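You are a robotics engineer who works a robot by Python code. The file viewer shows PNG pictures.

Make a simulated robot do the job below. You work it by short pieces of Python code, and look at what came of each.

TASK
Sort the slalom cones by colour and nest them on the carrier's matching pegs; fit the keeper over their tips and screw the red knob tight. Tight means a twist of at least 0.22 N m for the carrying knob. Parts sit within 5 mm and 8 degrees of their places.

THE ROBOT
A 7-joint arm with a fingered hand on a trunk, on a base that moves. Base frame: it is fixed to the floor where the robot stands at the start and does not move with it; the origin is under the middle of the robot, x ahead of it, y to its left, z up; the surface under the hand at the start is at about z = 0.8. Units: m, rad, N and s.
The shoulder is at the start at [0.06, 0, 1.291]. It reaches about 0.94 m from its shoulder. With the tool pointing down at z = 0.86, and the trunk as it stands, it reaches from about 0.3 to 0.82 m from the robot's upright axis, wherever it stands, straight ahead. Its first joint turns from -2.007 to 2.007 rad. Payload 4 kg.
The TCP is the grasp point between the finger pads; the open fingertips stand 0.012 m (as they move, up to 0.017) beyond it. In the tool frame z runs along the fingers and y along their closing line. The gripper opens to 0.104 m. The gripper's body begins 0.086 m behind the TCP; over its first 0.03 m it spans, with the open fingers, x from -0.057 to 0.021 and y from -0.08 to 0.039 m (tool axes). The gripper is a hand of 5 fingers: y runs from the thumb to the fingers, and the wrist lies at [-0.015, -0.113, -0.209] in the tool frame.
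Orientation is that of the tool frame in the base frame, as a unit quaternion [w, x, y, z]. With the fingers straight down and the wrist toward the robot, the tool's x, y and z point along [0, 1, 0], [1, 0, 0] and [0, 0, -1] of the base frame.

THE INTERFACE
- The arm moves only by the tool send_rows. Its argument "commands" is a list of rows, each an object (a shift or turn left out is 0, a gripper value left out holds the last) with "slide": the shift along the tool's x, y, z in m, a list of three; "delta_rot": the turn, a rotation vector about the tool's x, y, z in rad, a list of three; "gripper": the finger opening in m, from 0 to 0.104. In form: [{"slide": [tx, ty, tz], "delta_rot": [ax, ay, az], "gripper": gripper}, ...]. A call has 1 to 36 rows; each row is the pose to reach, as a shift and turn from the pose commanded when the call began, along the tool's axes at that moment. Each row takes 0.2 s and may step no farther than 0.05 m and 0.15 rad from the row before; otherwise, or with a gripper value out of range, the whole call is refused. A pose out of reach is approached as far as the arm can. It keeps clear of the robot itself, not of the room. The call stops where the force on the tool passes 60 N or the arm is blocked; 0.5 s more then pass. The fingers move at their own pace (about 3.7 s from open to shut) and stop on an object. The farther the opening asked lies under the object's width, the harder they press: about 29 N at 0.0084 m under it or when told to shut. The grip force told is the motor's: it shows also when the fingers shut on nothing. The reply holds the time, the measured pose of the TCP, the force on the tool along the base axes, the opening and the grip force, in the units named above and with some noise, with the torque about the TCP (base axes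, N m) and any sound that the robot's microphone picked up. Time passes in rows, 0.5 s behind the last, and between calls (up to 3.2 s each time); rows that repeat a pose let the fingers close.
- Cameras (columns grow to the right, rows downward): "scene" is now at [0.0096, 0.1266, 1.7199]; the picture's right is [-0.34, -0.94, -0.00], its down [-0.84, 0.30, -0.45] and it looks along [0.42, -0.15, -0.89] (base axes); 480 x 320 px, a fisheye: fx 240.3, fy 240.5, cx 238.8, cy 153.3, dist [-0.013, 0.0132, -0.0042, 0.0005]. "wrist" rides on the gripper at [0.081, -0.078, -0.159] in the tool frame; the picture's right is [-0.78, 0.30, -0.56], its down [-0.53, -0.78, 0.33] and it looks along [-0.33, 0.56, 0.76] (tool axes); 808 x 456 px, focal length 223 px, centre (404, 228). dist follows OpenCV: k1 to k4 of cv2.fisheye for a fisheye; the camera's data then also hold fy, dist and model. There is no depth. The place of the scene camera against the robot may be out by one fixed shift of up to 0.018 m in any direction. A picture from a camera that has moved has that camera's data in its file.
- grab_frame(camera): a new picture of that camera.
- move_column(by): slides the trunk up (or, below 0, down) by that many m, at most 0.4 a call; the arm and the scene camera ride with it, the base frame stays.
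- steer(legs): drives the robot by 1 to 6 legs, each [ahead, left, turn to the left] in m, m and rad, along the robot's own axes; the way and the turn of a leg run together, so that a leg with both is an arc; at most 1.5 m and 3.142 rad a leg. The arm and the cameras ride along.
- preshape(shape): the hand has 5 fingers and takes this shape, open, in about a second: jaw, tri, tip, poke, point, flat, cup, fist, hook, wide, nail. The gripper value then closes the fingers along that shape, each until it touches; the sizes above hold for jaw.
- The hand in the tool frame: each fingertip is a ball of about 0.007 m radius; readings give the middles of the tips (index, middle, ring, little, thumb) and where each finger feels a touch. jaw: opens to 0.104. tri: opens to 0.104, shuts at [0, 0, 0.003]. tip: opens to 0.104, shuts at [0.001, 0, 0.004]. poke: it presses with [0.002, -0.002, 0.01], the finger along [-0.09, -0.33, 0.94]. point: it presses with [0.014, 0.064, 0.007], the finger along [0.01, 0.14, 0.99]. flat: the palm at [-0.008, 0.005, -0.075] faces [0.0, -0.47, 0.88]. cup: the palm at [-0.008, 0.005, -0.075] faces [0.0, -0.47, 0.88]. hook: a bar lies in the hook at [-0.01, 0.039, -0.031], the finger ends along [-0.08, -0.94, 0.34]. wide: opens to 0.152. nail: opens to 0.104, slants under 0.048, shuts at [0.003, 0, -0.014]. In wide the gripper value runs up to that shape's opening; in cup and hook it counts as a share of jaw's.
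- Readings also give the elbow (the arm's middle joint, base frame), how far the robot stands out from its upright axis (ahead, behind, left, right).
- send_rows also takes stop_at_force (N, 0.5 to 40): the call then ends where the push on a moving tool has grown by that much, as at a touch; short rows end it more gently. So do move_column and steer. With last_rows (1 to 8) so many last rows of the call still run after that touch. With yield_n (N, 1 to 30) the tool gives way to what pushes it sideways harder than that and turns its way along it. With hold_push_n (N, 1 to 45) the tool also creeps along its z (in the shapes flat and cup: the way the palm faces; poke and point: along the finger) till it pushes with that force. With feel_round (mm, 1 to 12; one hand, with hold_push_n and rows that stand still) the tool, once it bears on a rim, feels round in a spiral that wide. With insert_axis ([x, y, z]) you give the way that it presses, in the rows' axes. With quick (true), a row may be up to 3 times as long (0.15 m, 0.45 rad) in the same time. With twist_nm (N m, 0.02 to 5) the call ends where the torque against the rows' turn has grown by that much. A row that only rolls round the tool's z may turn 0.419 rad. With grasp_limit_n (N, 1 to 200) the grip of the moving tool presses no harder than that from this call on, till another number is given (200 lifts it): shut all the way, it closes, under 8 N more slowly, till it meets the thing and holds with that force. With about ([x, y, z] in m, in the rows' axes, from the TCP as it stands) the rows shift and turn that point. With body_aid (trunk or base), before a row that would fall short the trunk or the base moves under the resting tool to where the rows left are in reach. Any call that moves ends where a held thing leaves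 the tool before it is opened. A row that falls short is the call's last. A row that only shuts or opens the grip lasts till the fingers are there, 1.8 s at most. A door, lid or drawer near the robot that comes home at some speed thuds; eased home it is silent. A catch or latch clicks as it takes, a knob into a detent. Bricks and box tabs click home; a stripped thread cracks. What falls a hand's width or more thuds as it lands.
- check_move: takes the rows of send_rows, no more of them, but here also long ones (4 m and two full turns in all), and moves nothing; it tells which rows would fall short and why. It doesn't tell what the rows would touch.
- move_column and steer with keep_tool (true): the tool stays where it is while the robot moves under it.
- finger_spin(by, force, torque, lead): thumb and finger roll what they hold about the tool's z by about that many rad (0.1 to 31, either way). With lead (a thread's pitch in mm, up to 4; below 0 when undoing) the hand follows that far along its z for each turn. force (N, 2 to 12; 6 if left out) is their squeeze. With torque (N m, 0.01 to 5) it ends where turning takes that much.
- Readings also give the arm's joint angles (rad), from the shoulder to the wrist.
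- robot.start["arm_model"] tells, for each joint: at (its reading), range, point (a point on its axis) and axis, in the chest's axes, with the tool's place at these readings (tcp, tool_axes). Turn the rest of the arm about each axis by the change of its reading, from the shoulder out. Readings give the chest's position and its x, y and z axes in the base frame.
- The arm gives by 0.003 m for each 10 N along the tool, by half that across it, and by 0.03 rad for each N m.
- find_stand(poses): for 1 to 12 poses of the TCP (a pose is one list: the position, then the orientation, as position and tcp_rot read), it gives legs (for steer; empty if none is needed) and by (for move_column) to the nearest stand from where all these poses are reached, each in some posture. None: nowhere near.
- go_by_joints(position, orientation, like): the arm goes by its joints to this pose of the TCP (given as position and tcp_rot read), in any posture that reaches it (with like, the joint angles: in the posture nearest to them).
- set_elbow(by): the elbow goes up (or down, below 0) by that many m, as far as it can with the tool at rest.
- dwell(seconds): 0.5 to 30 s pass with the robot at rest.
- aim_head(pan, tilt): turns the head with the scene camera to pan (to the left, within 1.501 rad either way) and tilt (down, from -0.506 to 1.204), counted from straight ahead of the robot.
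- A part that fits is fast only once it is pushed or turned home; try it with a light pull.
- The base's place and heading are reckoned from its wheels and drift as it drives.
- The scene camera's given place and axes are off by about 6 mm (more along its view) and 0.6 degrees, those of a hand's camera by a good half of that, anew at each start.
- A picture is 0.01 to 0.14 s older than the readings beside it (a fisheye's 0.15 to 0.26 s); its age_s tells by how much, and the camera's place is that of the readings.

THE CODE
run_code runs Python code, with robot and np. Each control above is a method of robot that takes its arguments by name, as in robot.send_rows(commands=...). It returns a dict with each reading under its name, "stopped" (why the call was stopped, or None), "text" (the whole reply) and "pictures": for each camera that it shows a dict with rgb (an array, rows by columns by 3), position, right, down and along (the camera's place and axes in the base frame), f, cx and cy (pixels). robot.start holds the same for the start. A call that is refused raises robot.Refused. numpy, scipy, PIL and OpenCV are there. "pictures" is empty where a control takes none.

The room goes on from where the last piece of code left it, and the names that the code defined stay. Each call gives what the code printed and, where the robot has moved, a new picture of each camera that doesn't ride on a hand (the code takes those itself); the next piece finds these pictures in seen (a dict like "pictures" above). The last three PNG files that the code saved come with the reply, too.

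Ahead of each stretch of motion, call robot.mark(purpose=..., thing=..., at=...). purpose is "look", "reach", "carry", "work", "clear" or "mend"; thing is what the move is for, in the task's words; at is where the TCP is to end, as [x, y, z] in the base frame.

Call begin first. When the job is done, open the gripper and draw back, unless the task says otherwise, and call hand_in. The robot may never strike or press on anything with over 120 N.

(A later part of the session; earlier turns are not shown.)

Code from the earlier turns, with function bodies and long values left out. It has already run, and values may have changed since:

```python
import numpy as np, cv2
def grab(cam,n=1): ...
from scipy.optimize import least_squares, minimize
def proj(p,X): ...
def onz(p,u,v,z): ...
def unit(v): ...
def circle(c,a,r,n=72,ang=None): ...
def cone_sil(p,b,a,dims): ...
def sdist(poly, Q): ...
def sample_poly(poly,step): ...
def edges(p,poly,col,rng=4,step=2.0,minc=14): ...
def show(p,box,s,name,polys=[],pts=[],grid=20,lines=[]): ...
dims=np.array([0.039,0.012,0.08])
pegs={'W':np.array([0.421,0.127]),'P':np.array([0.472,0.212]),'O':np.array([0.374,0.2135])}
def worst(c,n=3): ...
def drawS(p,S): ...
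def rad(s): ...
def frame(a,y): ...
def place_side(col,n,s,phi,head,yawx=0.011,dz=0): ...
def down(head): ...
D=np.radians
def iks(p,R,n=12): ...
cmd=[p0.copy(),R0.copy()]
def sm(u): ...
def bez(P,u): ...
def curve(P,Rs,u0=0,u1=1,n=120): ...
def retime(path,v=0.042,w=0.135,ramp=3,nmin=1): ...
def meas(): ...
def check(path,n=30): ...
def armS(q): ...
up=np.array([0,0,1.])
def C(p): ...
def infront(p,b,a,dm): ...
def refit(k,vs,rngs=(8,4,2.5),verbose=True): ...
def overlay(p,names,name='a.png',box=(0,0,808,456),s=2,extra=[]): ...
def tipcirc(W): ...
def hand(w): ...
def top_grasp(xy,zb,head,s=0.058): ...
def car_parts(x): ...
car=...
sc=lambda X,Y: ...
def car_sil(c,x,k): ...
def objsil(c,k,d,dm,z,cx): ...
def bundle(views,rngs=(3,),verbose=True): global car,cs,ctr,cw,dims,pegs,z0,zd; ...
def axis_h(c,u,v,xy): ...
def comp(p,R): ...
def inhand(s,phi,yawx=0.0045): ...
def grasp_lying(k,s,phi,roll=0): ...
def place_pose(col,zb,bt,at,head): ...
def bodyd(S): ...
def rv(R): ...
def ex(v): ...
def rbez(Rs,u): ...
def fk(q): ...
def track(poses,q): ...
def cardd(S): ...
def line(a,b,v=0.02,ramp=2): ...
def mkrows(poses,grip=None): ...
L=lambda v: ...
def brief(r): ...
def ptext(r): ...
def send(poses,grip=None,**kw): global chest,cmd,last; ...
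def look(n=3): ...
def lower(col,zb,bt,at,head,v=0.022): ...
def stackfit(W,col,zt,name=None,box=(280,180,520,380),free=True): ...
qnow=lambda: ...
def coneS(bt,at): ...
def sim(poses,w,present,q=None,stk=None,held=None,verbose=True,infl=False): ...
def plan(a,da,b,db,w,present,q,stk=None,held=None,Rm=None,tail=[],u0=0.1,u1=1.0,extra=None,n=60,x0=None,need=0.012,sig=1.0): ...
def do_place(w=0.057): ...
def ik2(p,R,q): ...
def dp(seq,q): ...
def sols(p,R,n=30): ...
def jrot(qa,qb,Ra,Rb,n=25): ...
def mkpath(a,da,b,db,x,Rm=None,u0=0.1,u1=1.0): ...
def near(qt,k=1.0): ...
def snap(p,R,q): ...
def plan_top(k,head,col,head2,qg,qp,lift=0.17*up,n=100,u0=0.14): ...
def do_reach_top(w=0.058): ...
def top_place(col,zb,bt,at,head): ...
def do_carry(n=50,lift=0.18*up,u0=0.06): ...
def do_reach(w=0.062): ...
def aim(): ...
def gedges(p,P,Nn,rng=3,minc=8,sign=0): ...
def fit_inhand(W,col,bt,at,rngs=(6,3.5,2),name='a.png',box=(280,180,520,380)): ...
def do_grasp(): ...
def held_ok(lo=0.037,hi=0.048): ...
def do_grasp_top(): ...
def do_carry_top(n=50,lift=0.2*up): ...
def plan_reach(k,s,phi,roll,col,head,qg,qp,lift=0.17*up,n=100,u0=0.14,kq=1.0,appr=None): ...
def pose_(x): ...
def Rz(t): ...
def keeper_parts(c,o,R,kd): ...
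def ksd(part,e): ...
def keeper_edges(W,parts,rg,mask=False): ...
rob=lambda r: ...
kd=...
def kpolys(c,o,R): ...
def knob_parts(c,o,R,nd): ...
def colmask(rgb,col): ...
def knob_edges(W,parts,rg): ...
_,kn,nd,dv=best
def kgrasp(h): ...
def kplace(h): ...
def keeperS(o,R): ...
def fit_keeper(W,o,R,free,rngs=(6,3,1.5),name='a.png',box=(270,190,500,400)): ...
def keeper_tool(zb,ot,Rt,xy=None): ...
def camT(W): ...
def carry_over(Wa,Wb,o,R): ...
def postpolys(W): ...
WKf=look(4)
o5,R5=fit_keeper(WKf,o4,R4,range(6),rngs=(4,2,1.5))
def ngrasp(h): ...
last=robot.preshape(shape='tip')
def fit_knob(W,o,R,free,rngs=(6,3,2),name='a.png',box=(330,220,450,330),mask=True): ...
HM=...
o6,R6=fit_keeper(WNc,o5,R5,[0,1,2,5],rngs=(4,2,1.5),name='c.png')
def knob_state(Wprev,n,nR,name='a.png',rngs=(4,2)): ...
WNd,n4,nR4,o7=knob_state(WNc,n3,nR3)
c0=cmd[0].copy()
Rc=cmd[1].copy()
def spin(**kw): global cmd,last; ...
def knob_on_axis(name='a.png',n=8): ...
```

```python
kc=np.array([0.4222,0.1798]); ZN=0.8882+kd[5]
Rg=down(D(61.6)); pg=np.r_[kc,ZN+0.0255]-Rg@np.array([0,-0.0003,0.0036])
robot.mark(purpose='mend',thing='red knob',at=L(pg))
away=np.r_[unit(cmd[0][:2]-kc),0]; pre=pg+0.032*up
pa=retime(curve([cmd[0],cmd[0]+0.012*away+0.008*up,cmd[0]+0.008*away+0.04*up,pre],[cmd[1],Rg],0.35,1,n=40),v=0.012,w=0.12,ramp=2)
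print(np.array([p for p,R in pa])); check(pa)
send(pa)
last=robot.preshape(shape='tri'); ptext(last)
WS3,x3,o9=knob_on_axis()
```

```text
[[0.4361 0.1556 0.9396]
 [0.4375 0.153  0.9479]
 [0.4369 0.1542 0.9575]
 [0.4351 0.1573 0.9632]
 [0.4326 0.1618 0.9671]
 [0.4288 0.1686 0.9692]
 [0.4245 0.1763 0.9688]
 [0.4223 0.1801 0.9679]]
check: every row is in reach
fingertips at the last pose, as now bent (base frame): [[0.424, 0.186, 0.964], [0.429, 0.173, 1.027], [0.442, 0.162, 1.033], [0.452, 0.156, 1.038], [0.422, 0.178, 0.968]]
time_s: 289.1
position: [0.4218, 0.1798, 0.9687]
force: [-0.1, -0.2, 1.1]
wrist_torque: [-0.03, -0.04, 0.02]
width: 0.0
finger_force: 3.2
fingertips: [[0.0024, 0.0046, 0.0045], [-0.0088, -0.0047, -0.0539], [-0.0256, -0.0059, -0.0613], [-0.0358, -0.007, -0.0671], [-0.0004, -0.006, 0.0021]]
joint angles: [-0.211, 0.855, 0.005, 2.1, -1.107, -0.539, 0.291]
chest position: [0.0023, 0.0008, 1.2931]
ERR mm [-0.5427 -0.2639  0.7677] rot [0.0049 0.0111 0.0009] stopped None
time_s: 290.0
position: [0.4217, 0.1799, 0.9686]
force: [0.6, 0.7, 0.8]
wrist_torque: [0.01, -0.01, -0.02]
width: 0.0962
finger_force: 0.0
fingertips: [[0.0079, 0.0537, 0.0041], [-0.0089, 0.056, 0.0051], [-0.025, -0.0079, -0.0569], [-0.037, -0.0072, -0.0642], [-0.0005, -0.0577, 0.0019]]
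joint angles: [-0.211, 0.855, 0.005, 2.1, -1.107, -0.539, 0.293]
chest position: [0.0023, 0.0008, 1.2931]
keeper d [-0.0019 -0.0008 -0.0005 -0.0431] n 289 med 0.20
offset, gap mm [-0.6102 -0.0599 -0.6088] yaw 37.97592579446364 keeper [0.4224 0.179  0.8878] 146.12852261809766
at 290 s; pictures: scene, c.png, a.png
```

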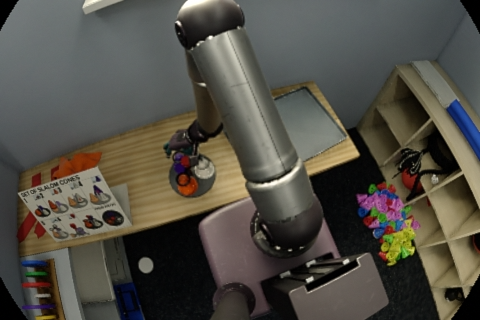

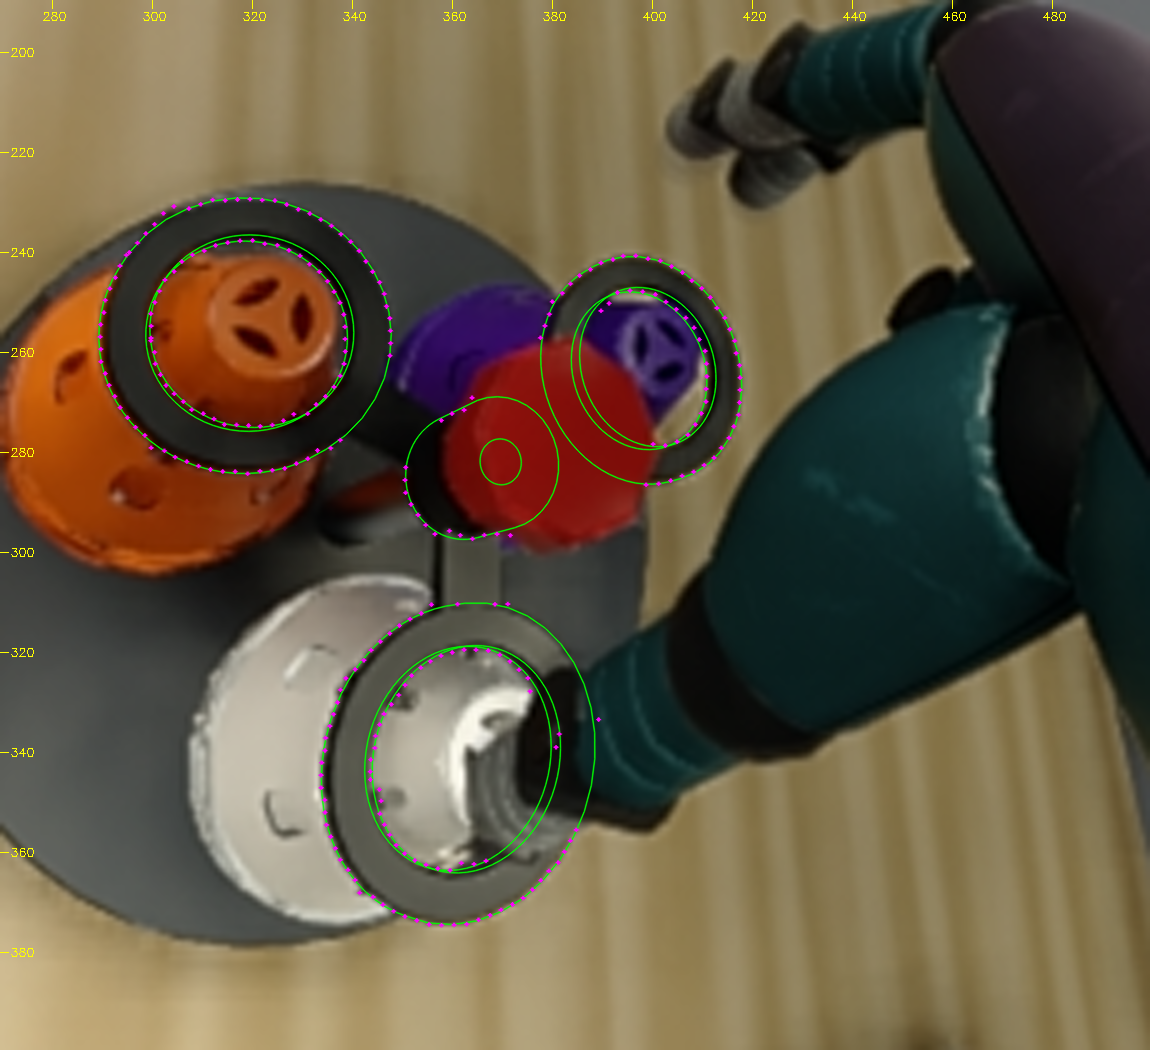

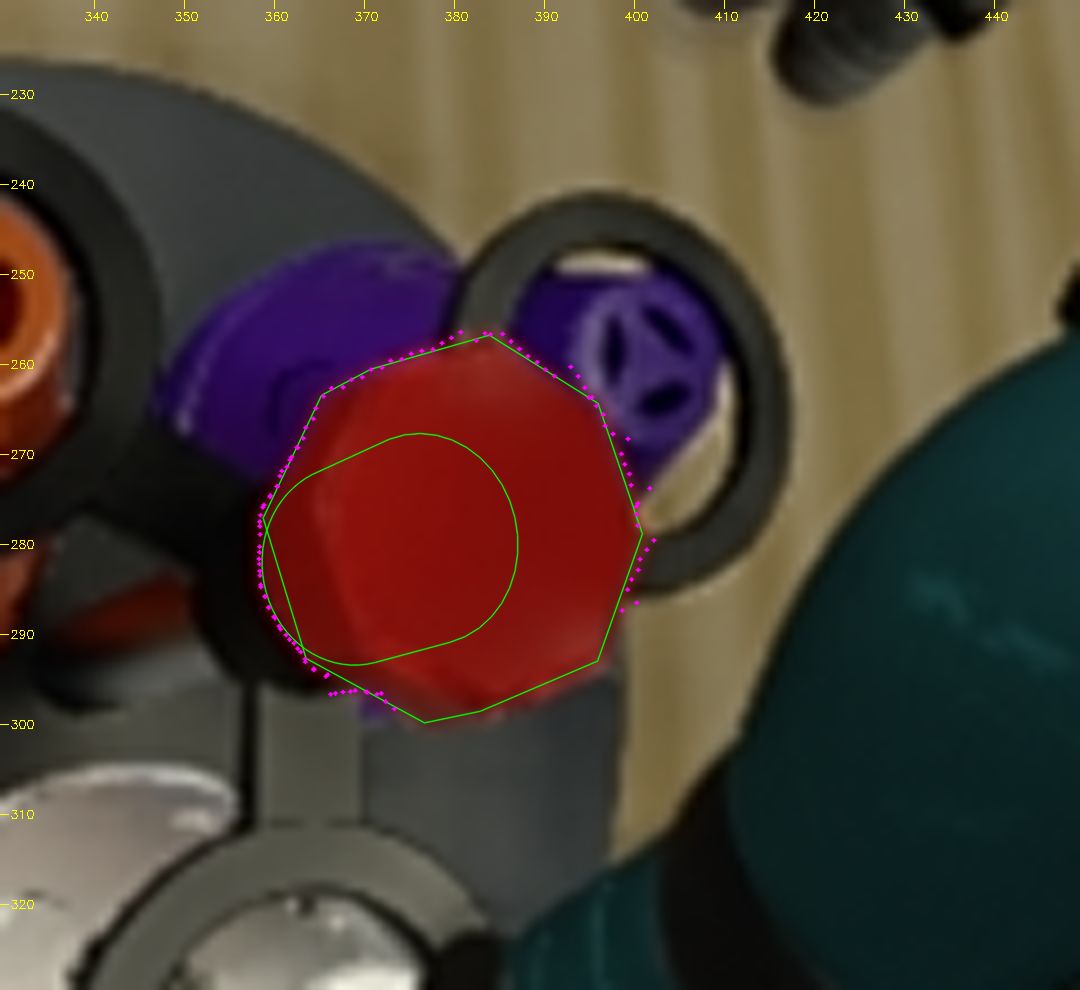

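```python
kc=np.array([0.4220,0.1792]); Rg=down(D(61)); pg=np.r_[kc,0.9314]-Rg@np.array([-0.0002,-0.0003,0.0036]); pc,Rc=comp(pg,Rg)
pa=line(tuple(cmd),(pc,Rc),v=0.006)
send(pa+[pa[-1]]*3,[0.046]*len(pa)+[0.024]*3,grasp_limit_n=24)
WS4,x4,o10=knob_on_axis()
```

```text
time_s: 294.1
position: [0.4215, 0.1786, 0.9352]
force: [0.2, 0.5, 0.0]
mean force: [0.54, 0.21, 0.11]
wrist_torque: [0.02, -0.01, -0.02]
width: 0.0298
finger_force: 20.1
fingertips: [[0.0092, 0.0229, 0.0048], [-0.0083, 0.0225, 0.004], [-0.024, -0.0059, -0.0637], [-0.0363, -0.0074, -0.0692], [-0.0003, -0.023, 0.0025]]
touch: [[0.0083, 0.0195, 0.0032], [-0.0075, 0.0192, 0.0037], -, -, [0.0004, -0.0177, 0.0038]]
joint angles: [-0.248, 0.96, -0.026, 2.07, -0.965, -0.593, 0.162]
chest position: [0.0024, 0.001, 1.2931]
ERR mm [-1.1132 -1.1232  0.8677] rot [0.0019 0.0078 0.0035] stopped None
keeper d [-0.0025 -0.0017  0.0006 -0.0425] n 280 med 0.23
offset, gap mm [-0.4242  0.0698 -0.5711] yaw 38.14185353011427 keeper [0.4217 0.1782 0.8889] 146.16150212578708
at 294 s; pictures: scene, c.png, a.png
```

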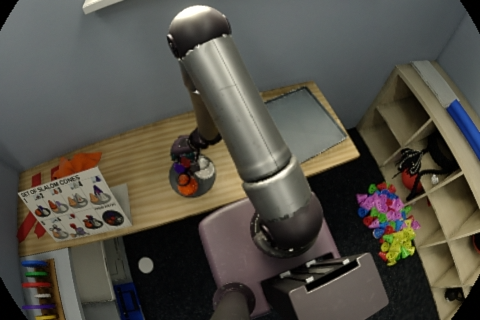

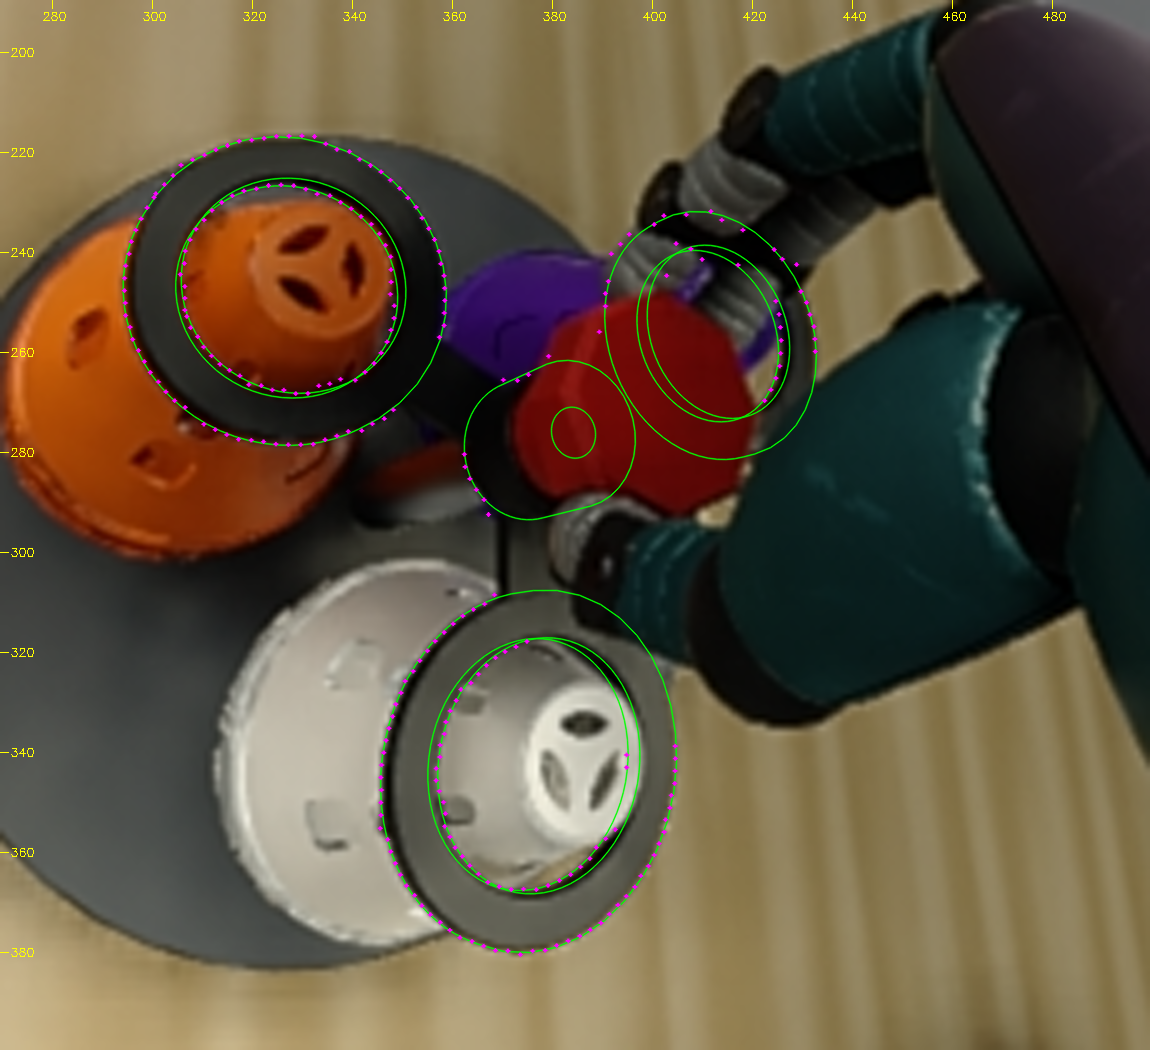

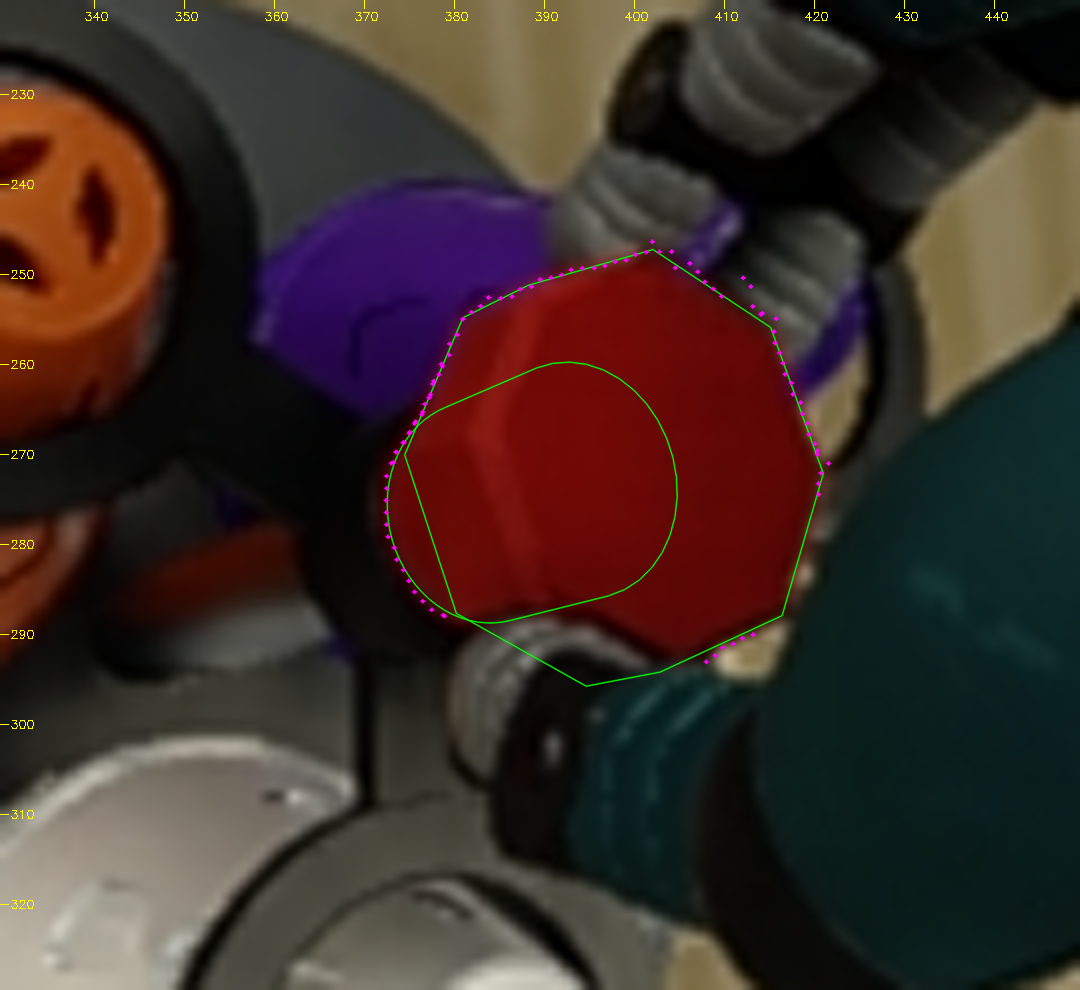

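```python
robot.mark(purpose='work',thing='red knob',at=L(cmd[0]))
c0=cmd[0].copy(); Rc=cmd[1].copy()
send([(c0,Rc@Rz(a)) for a in np.arange(1,21)*0.02],0.02,twist_nm=0.3)
print('heading',np.degrees(np.arctan2(meas()[1][1,1],meas()[1][0,1])))
WS5,x5,o11=knob_on_axis()
```

```text
time_s: 298.0
position: [0.4219, 0.1789, 0.9351]
force: [0.4, -2.4, 0.4]
wrist_torque: [0.01, -0.01, 0.28]
width: 0.0286
finger_force: 23.4
fingertips: [[0.0082, 0.0217, 0.0046], [-0.0082, 0.0214, 0.003], [-0.0249, -0.0041, -0.0654], [-0.0373, -0.0061, -0.0706], [-0.0018, -0.0225, 0.0019]]
touch: [[0.0098, 0.0175, 0.0038], [-0.0071, 0.0188, 0.003], -, -, [-0.0012, -0.0179, 0.0022]]
joint angles: [-0.333, 0.956, -0.061, 2.122, -0.653, -0.623, 0.115]
chest position: [0.0027, 0.0006, 1.2931]
stopped in row 12: the torque grew by the amount asked; the commanded pose is now the measured one
ERR mm [-0.7132 -0.8232  0.7677] rot [-0.0007  0.0071  0.1983] stopped stopped in row 12: the torque grew by the amount asked; the commanded pose is now the measured one
heading 49.397537317394566
keeper d [-0.0013 -0.0007 -0.0004 -0.055 ] n 279 med 0.25
offset, gap mm [-0.4359 -0.1639 -0.3483] yaw 36.0817030744446 keeper [0.423  0.1791 0.8879] 145.44740795498592
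at 298 s; pictures: scene, c.png, a.png
```

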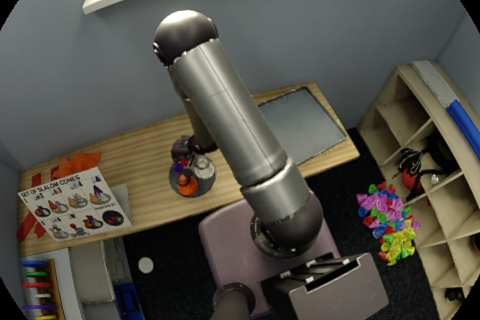

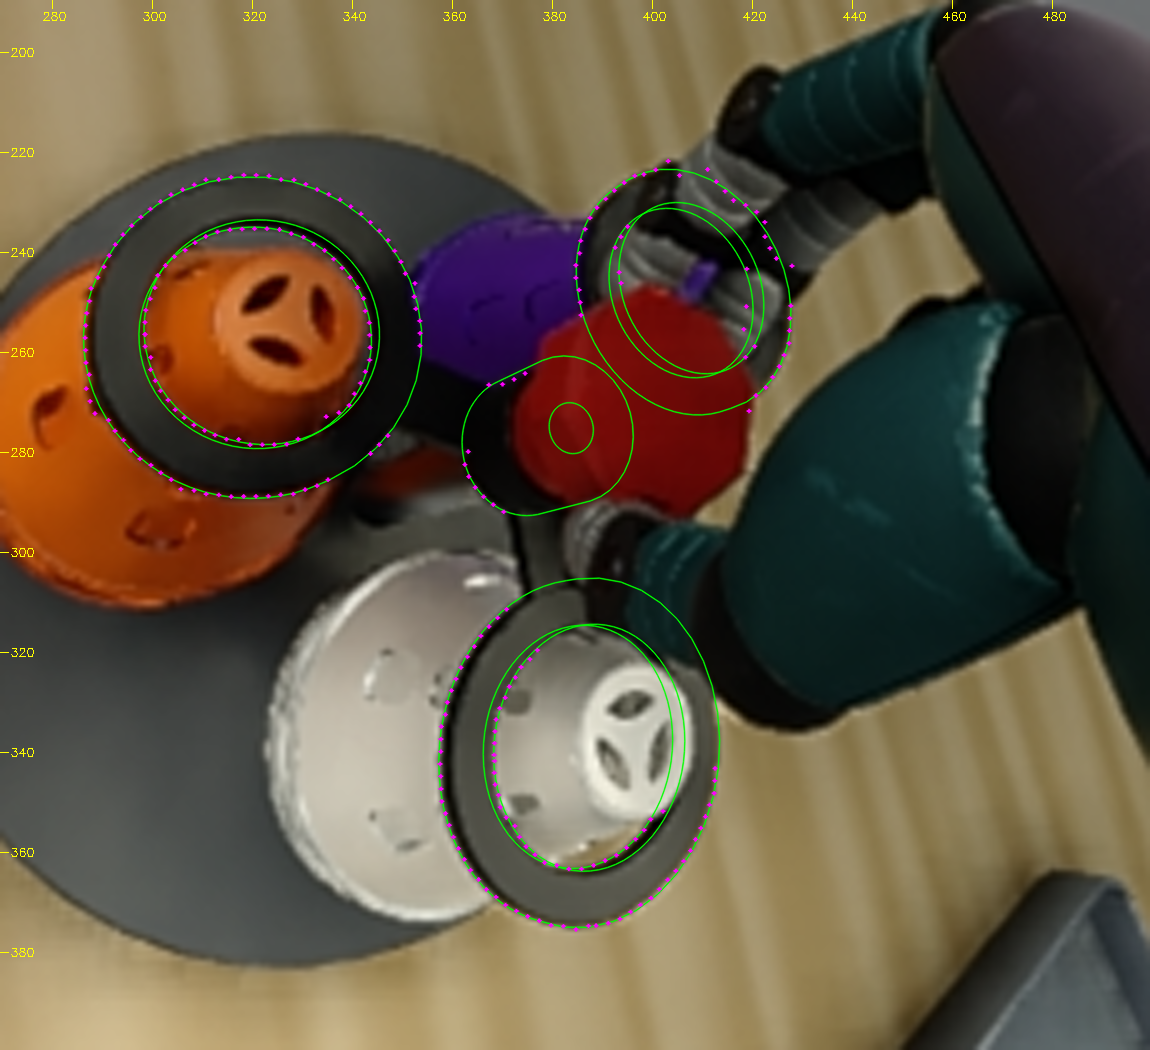

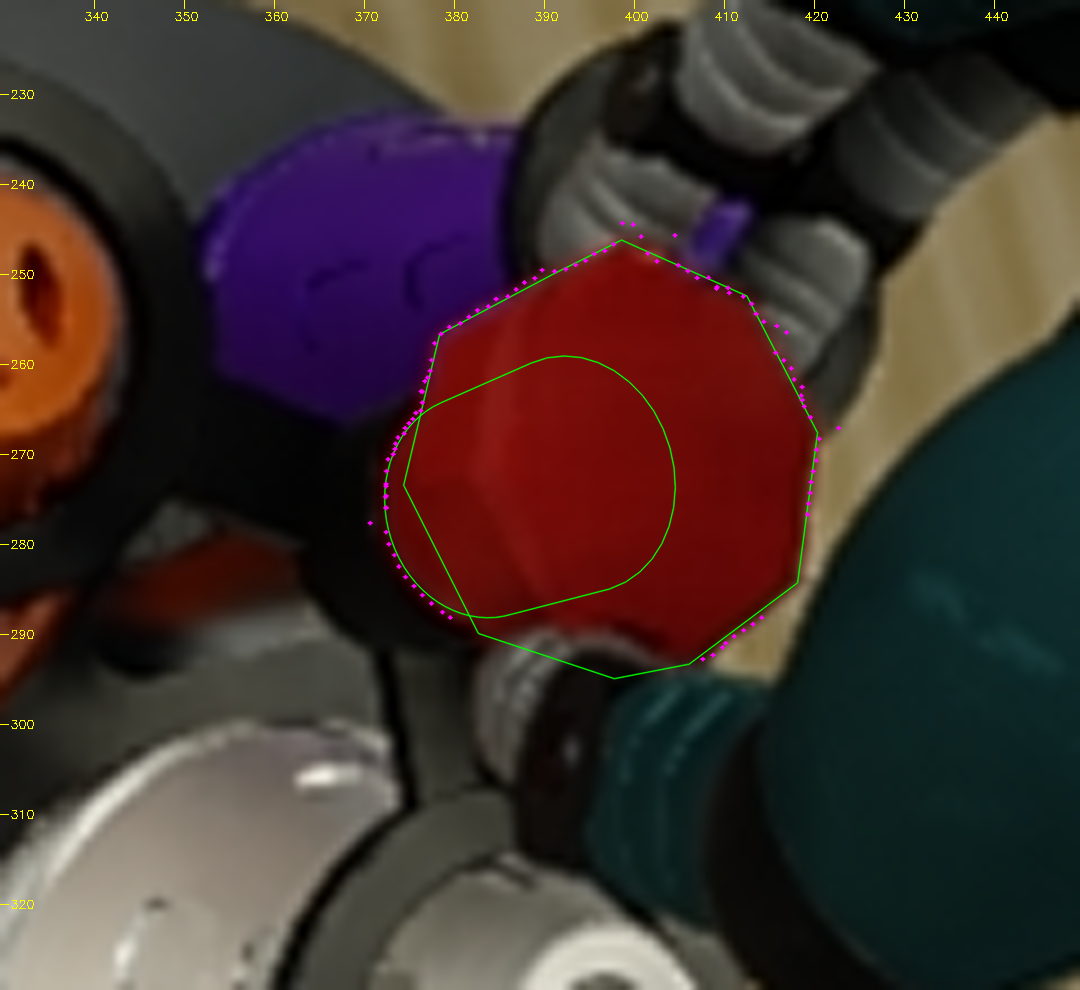

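```python
def tipfit(W,k,uv,z=0.905):
    c=C(W); x=onz(c,*uv,z)[:2]
    for rg in (3,1.5):
        e,_=gedges(W,*sample_poly(cone_sil(c,np.r_[x,z],up,(dims[1],dims[1],1e-5)),1.5),rng=rg,minc=8)
        x=least_squares(lambda x:rob(sdist(cone_sil(c,np.r_[x,z],up,(dims[1],dims[1],1e-5)),e)/.7),x,x_scale='jac').x
    return x
for W,o,T in ((WKf,o5,{'O':(366,217),'W':(378.5,342.5)}),(WS3,o9,{'O':(323.5,252.5),'P':(401.3,259.5)}),(WS4,o10,{'O':(334,243.5),'W':(386.5,341.5)}),(WS5,o11,{'O':(327,254.5),'W':(396.5,337.5)})):
    print([(k,np.round(np.linalg.norm(v)*1000,1),np.round(np.degrees(np.arctan2(v[1],v[0]))%120,1)) for k,v in ((k,tipfit(W,k,uv)-o[:2]) for k,uv in T.items())])
ovl=lambda W:[proj(C(W),circle(np.r_[pegs[k],z],up,r)) for k in pegs for z,r in((0.81,dims[0]),(0.825,dims[0]),(0.905,dims[1]))]+[car_sil(C(W),car,'D')]
show(WS5,(240,190,470,400),5,'a.png',ovl(WS5)); show(WS3,(240,190,470,400),5,'b.png',ovl(WS3))
```

```text
[('O', np.float64(55.9), np.float64(29.4)), ('W', np.float64(55.9), np.float64(28.4))]
[('O', np.float64(55.4), np.float64(26.8)), ('P', np.float64(52.3), np.float64(29.3))]
[('O', np.float64(55.1), np.float64(26.4)), ('W', np.float64(56.1), np.float64(27.9))]
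[('O', np.float64(54.8), np.float64(26.8)), ('W', np.float64(55.6), np.float64(27.3))]
at 298 s; pictures: a.png, b.png
```

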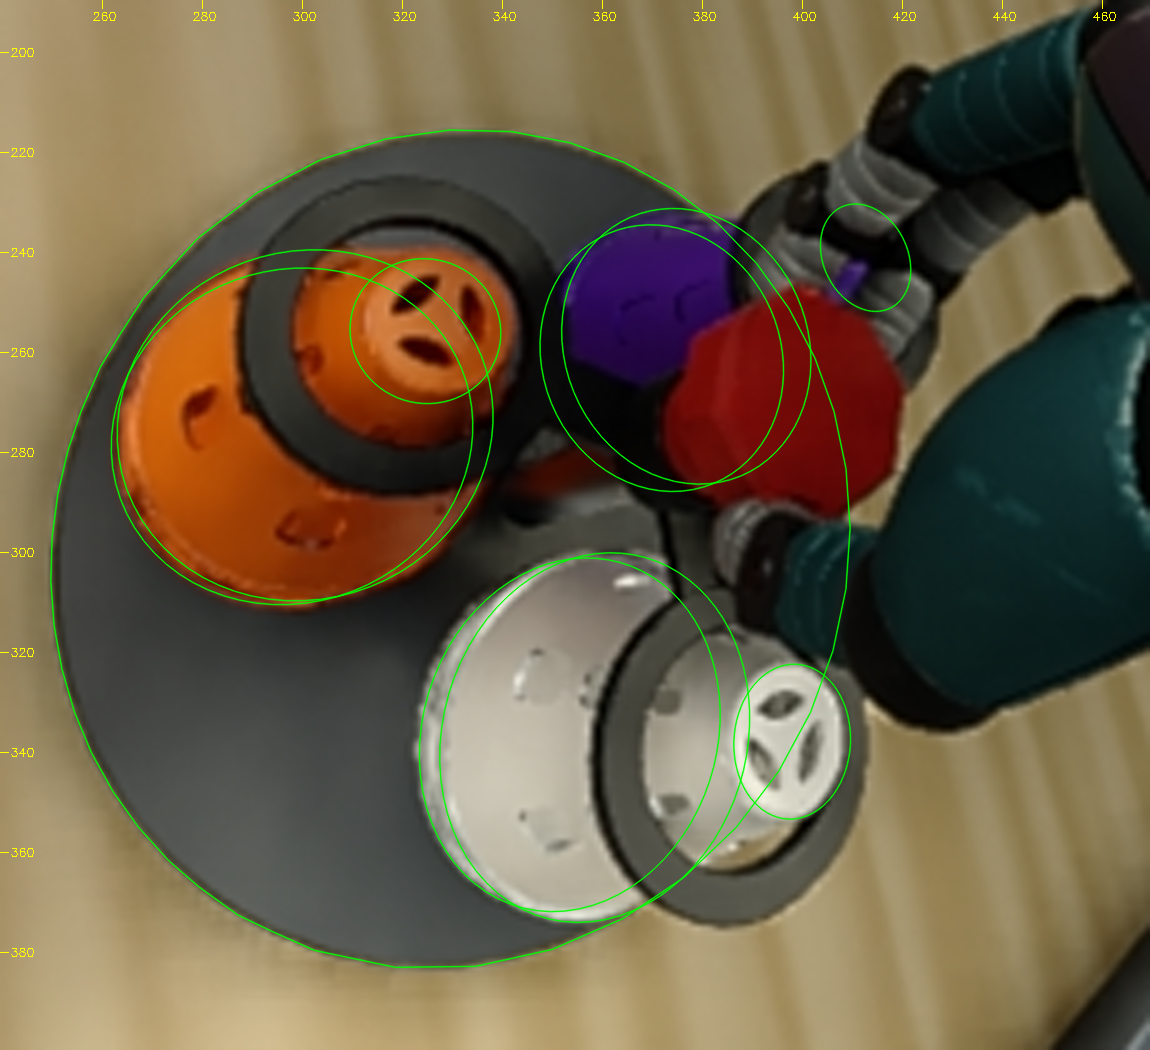

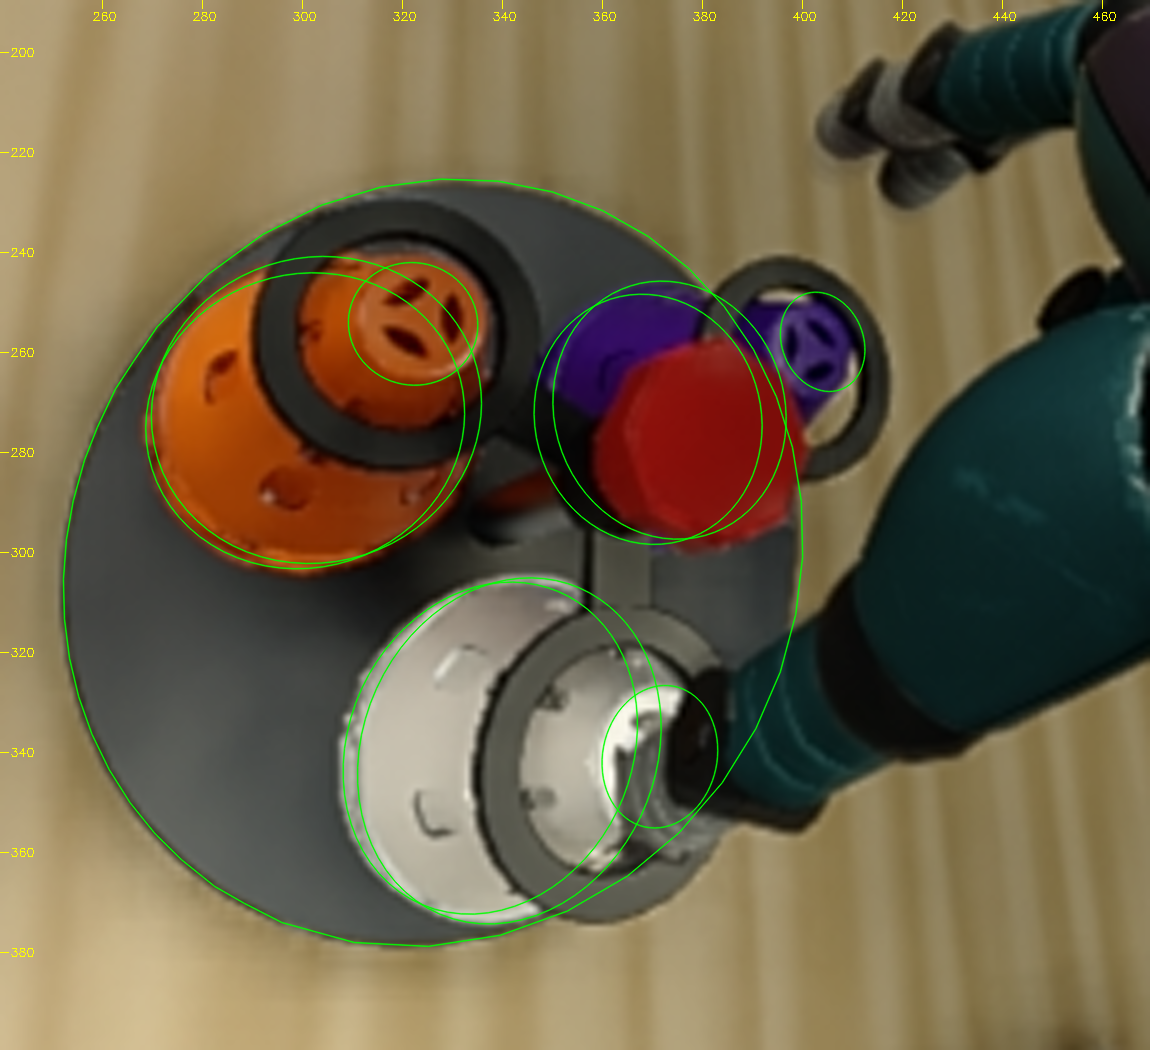

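```python
print(last['text'])
W=look('chk_w')
S=grab('scene','chk_s')
try:
    knob_on_axis()
except Exception as e:
    print('err',e)
```

```text
time_s: 298.0
position: [0.4219, 0.1789, 0.9351]
tcp_rot: [0.003, 0.347, 0.938, -0.001]
force: [0.4, -2.4, 0.4]
wrist_torque: [0.01, -0.01, 0.28]
width: 0.0286
finger_force: 23.4
shape: tri
fingertips: [[0.0082, 0.0217, 0.0046], [-0.0082, 0.0214, 0.003], [-0.0249, -0.0041, -0.0654], [-0.0373, -0.0061, -0.0706], [-0.0018, -0.0225, 0.0019]]
touch: [[0.0098, 0.0175, 0.0038], [-0.0071, 0.0188, 0.003], -, -, [-0.0012, -0.0179, 0.0022]]
joint angles: [-0.333, 0.956, -0.061, 2.122, -0.653, -0.623, 0.115]
elbow: [0.3314, 0.0966, 1.4931]
joints allow a turn about the tool's z of: [1.222, -5.411]
trunk travel left (down, up): [-0.873, 0.117]
robot x, y, heading: [-0.0017, -0.0023, -0.002]
stands out: [0.484, 0.276, 0.276, 0.276]
chest position: [0.0027, 0.0006, 1.2931]
chest axes: [[1.0, -0.0002, -0.0017], [0.0002, 1.0, -0.0009], [0.0017, 0.0009, 1.0]]
head pan, tilt: [-0.347, 1.103]
stopped in row 12: the torque grew by the amount asked; the commanded pose is now the measured one
Traceback (most recent call last):
  File "code90", line 2, in <module>
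    W=look('chk_w')
  File "code27", line 15, in look
    W=grab('wrist',n); W['pose']=meas(); return W
  File "code2", line 4, in grab
    for i in range(n):
             ~~~~~^^^
TypeError: 'str' object cannot be interpreted as an integer
at 298 s; pictures: none, as the robot has not moved
```

```python
W=look(3)
S=grab('scene',3)
from PIL import Image
Image.fromarray(np.clip(W['rgb'],0,255).astype(np.uint8)).resize((1616,912),Image.LANCZOS).save('chk_w.png')
Image.fromarray(np.clip(S['rgb'],0,255).astype(np.uint8)).resize((1440,960),Image.LANCZOS).save('chk_s.png')
import inspect
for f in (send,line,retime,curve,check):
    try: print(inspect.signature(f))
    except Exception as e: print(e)
print(cmd)
```

```text
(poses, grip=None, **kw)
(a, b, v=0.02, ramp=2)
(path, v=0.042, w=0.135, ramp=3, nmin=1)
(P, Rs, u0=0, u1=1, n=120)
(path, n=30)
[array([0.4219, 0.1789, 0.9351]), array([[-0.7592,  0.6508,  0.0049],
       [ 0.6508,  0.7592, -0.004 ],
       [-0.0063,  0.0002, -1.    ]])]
at 298 s; pictures: chk_w.png, chk_s.png
```

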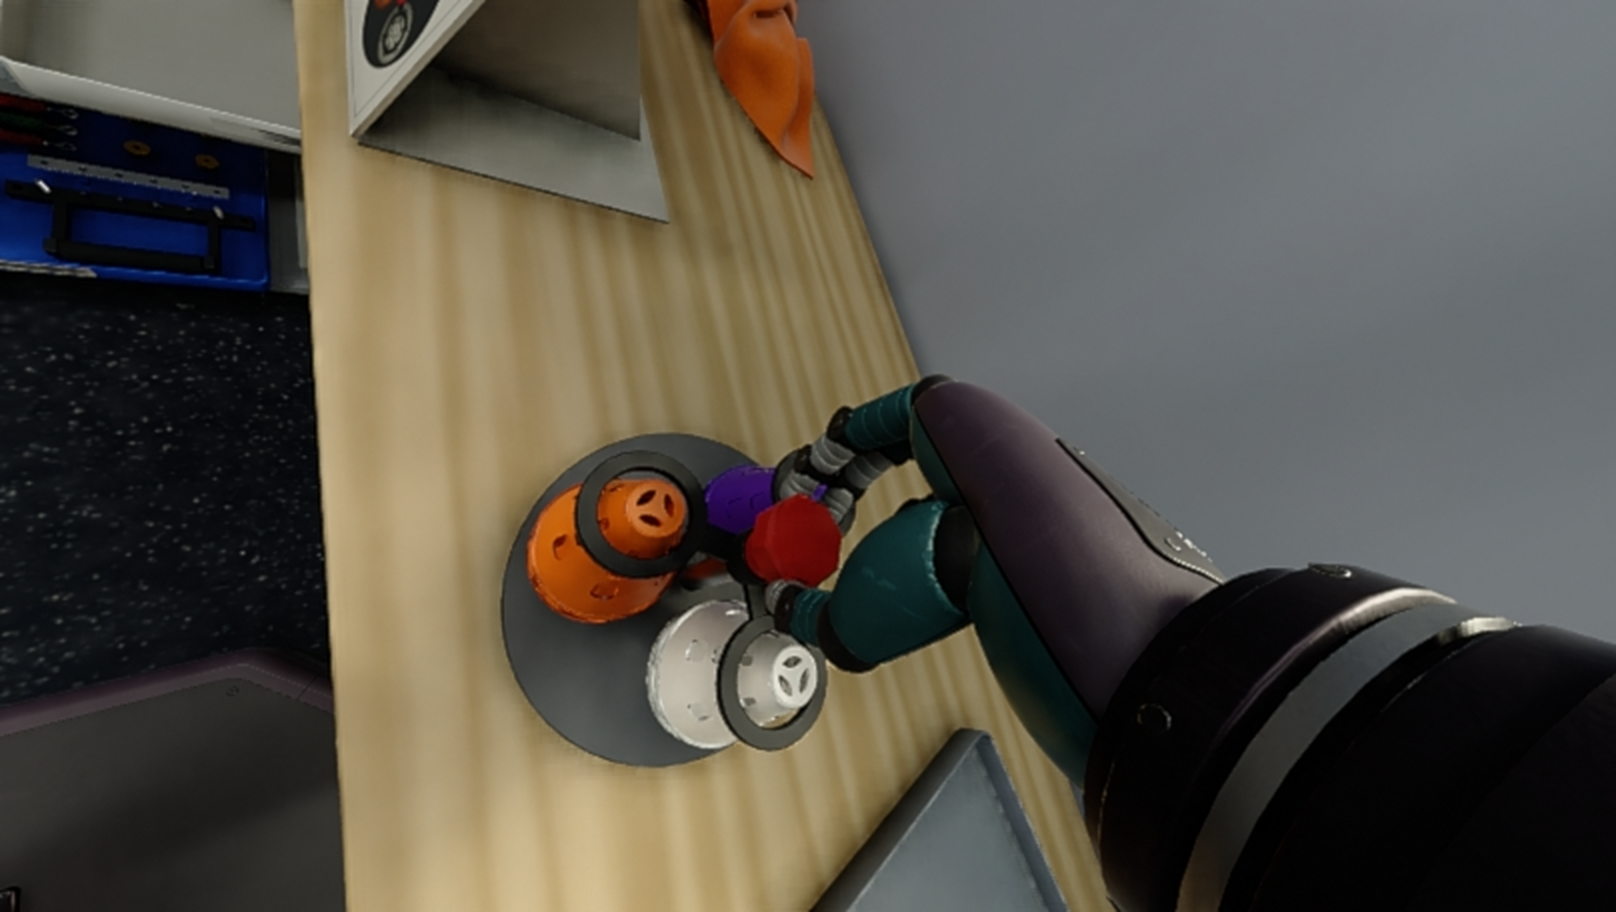

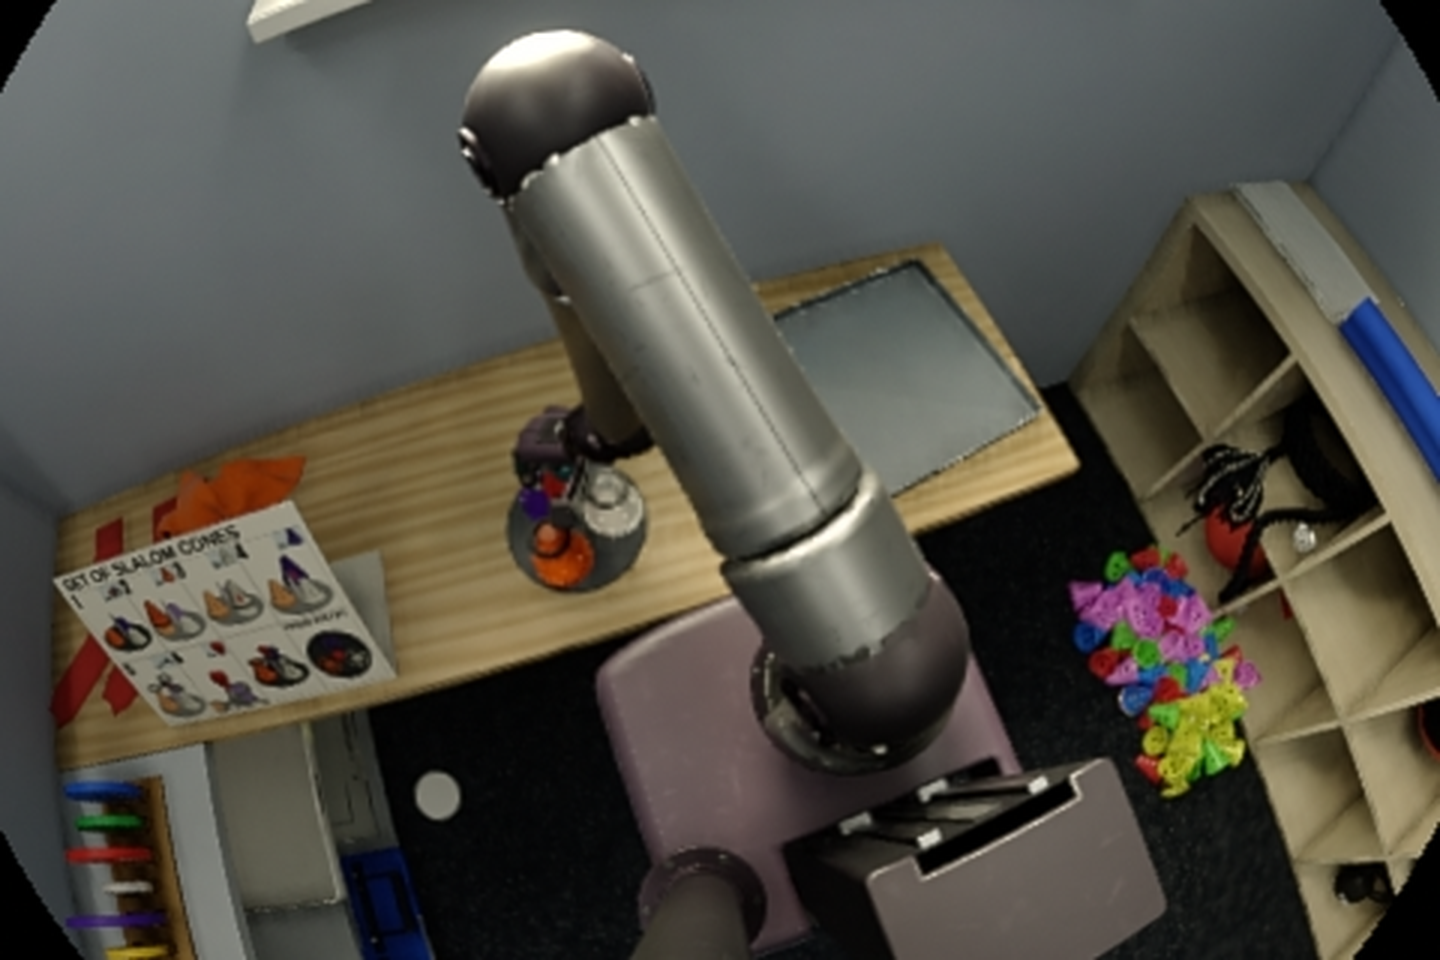

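```python
c0,Rc=cmd
robot.mark(purpose='work',thing='red knob',at=L(c0))
r=send([(c0,Rc@Rz(a)) for a in np.arange(1,7)*0.015],0.02,twist_nm=0.07)
print(last['text'])
try:
    knob_on_axis()
except Exception as e:
    print('err',e)
```

```text
time_s: 299.1
position: [0.422, 0.1786, 0.9352]
force: [1.5, -2.5, -0.4]
wrist_torque: [0.0, -0.02, 0.36]
width: 0.0282
finger_force: 24.1
fingertips: [[0.0082, 0.0217, 0.0046], [-0.0105, 0.0208, 0.002], [-0.0249, -0.0041, -0.0654], [-0.0373, -0.0061, -0.0706], [-0.0018, -0.0225, 0.0019]]
touch: [[0.0082, 0.0181, 0.0037], [-0.0076, 0.0189, 0.0027], -, -, [-0.0009, -0.0178, 0.002]]
joint angles: [-0.335, 0.955, -0.061, 2.124, -0.644, -0.62, 0.117]
chest position: [0.0026, 0.0006, 1.2931]
stopped in row 3: the torque grew by the amount asked; the commanded pose is now the measured one
ERR mm [ 0.1 -0.3  0.1] rot [-0.0023  0.0011  0.0774] stopped stopped in row 3: the torque grew by the amount asked; the commanded pose is now the measured one
time_s: 299.1
position: [0.422, 0.1786, 0.9352]
tcp_rot: [0.003, 0.353, 0.936, -0.002]
force: [1.5, -2.5, -0.4]
wrist_torque: [0.0, -0.02, 0.36]
width: 0.0282
finger_force: 24.1
shape: tri
fingertips: [[0.0082, 0.0217, 0.0046], [-0.0105, 0.0208, 0.002], [-0.0249, -0.0041, -0.0654], [-0.0373, -0.0061, -0.0706], [-0.0018, -0.0225, 0.0019]]
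touch: [[0.0082, 0.0181, 0.0037], [-0.0076, 0.0189, 0.0027], -, -, [-0.0009, -0.0178, 0.002]]
joint angles: [-0.335, 0.955, -0.061, 2.124, -0.644, -0.62, 0.117]
elbow: [0.3322, 0.0946, 1.4965]
joints allow a turn about the tool's z of: [1.222, -5.411]
trunk travel left (down, up): [-0.873, 0.117]
robot x, y, heading: [-0.0018, -0.0023, -0.002]
stands out: [0.484, 0.276, 0.276, 0.276]
chest position: [0.0026, 0.0006, 1.2931]
chest axes: [[1.0, 0.0, -0.0017], [0.0, 1.0, -0.0009], [0.0017, 0.0009, 1.0]]
head pan, tilt: [-0.347, 1.103]
stopped in row 3: the torque grew by the amount asked; the commanded pose is now the measured one
keeper d [-0.0003  0.0005 -0.0003 -0.0554] n 276 med 0.24
offset, gap mm [-0.4394 -0.1751 -0.48  ] yaw 36.84560995574748 keeper [0.4239 0.1803 0.888 ] 145.42466531804243
at 299 s; pictures: scene, c.png, a.png
```

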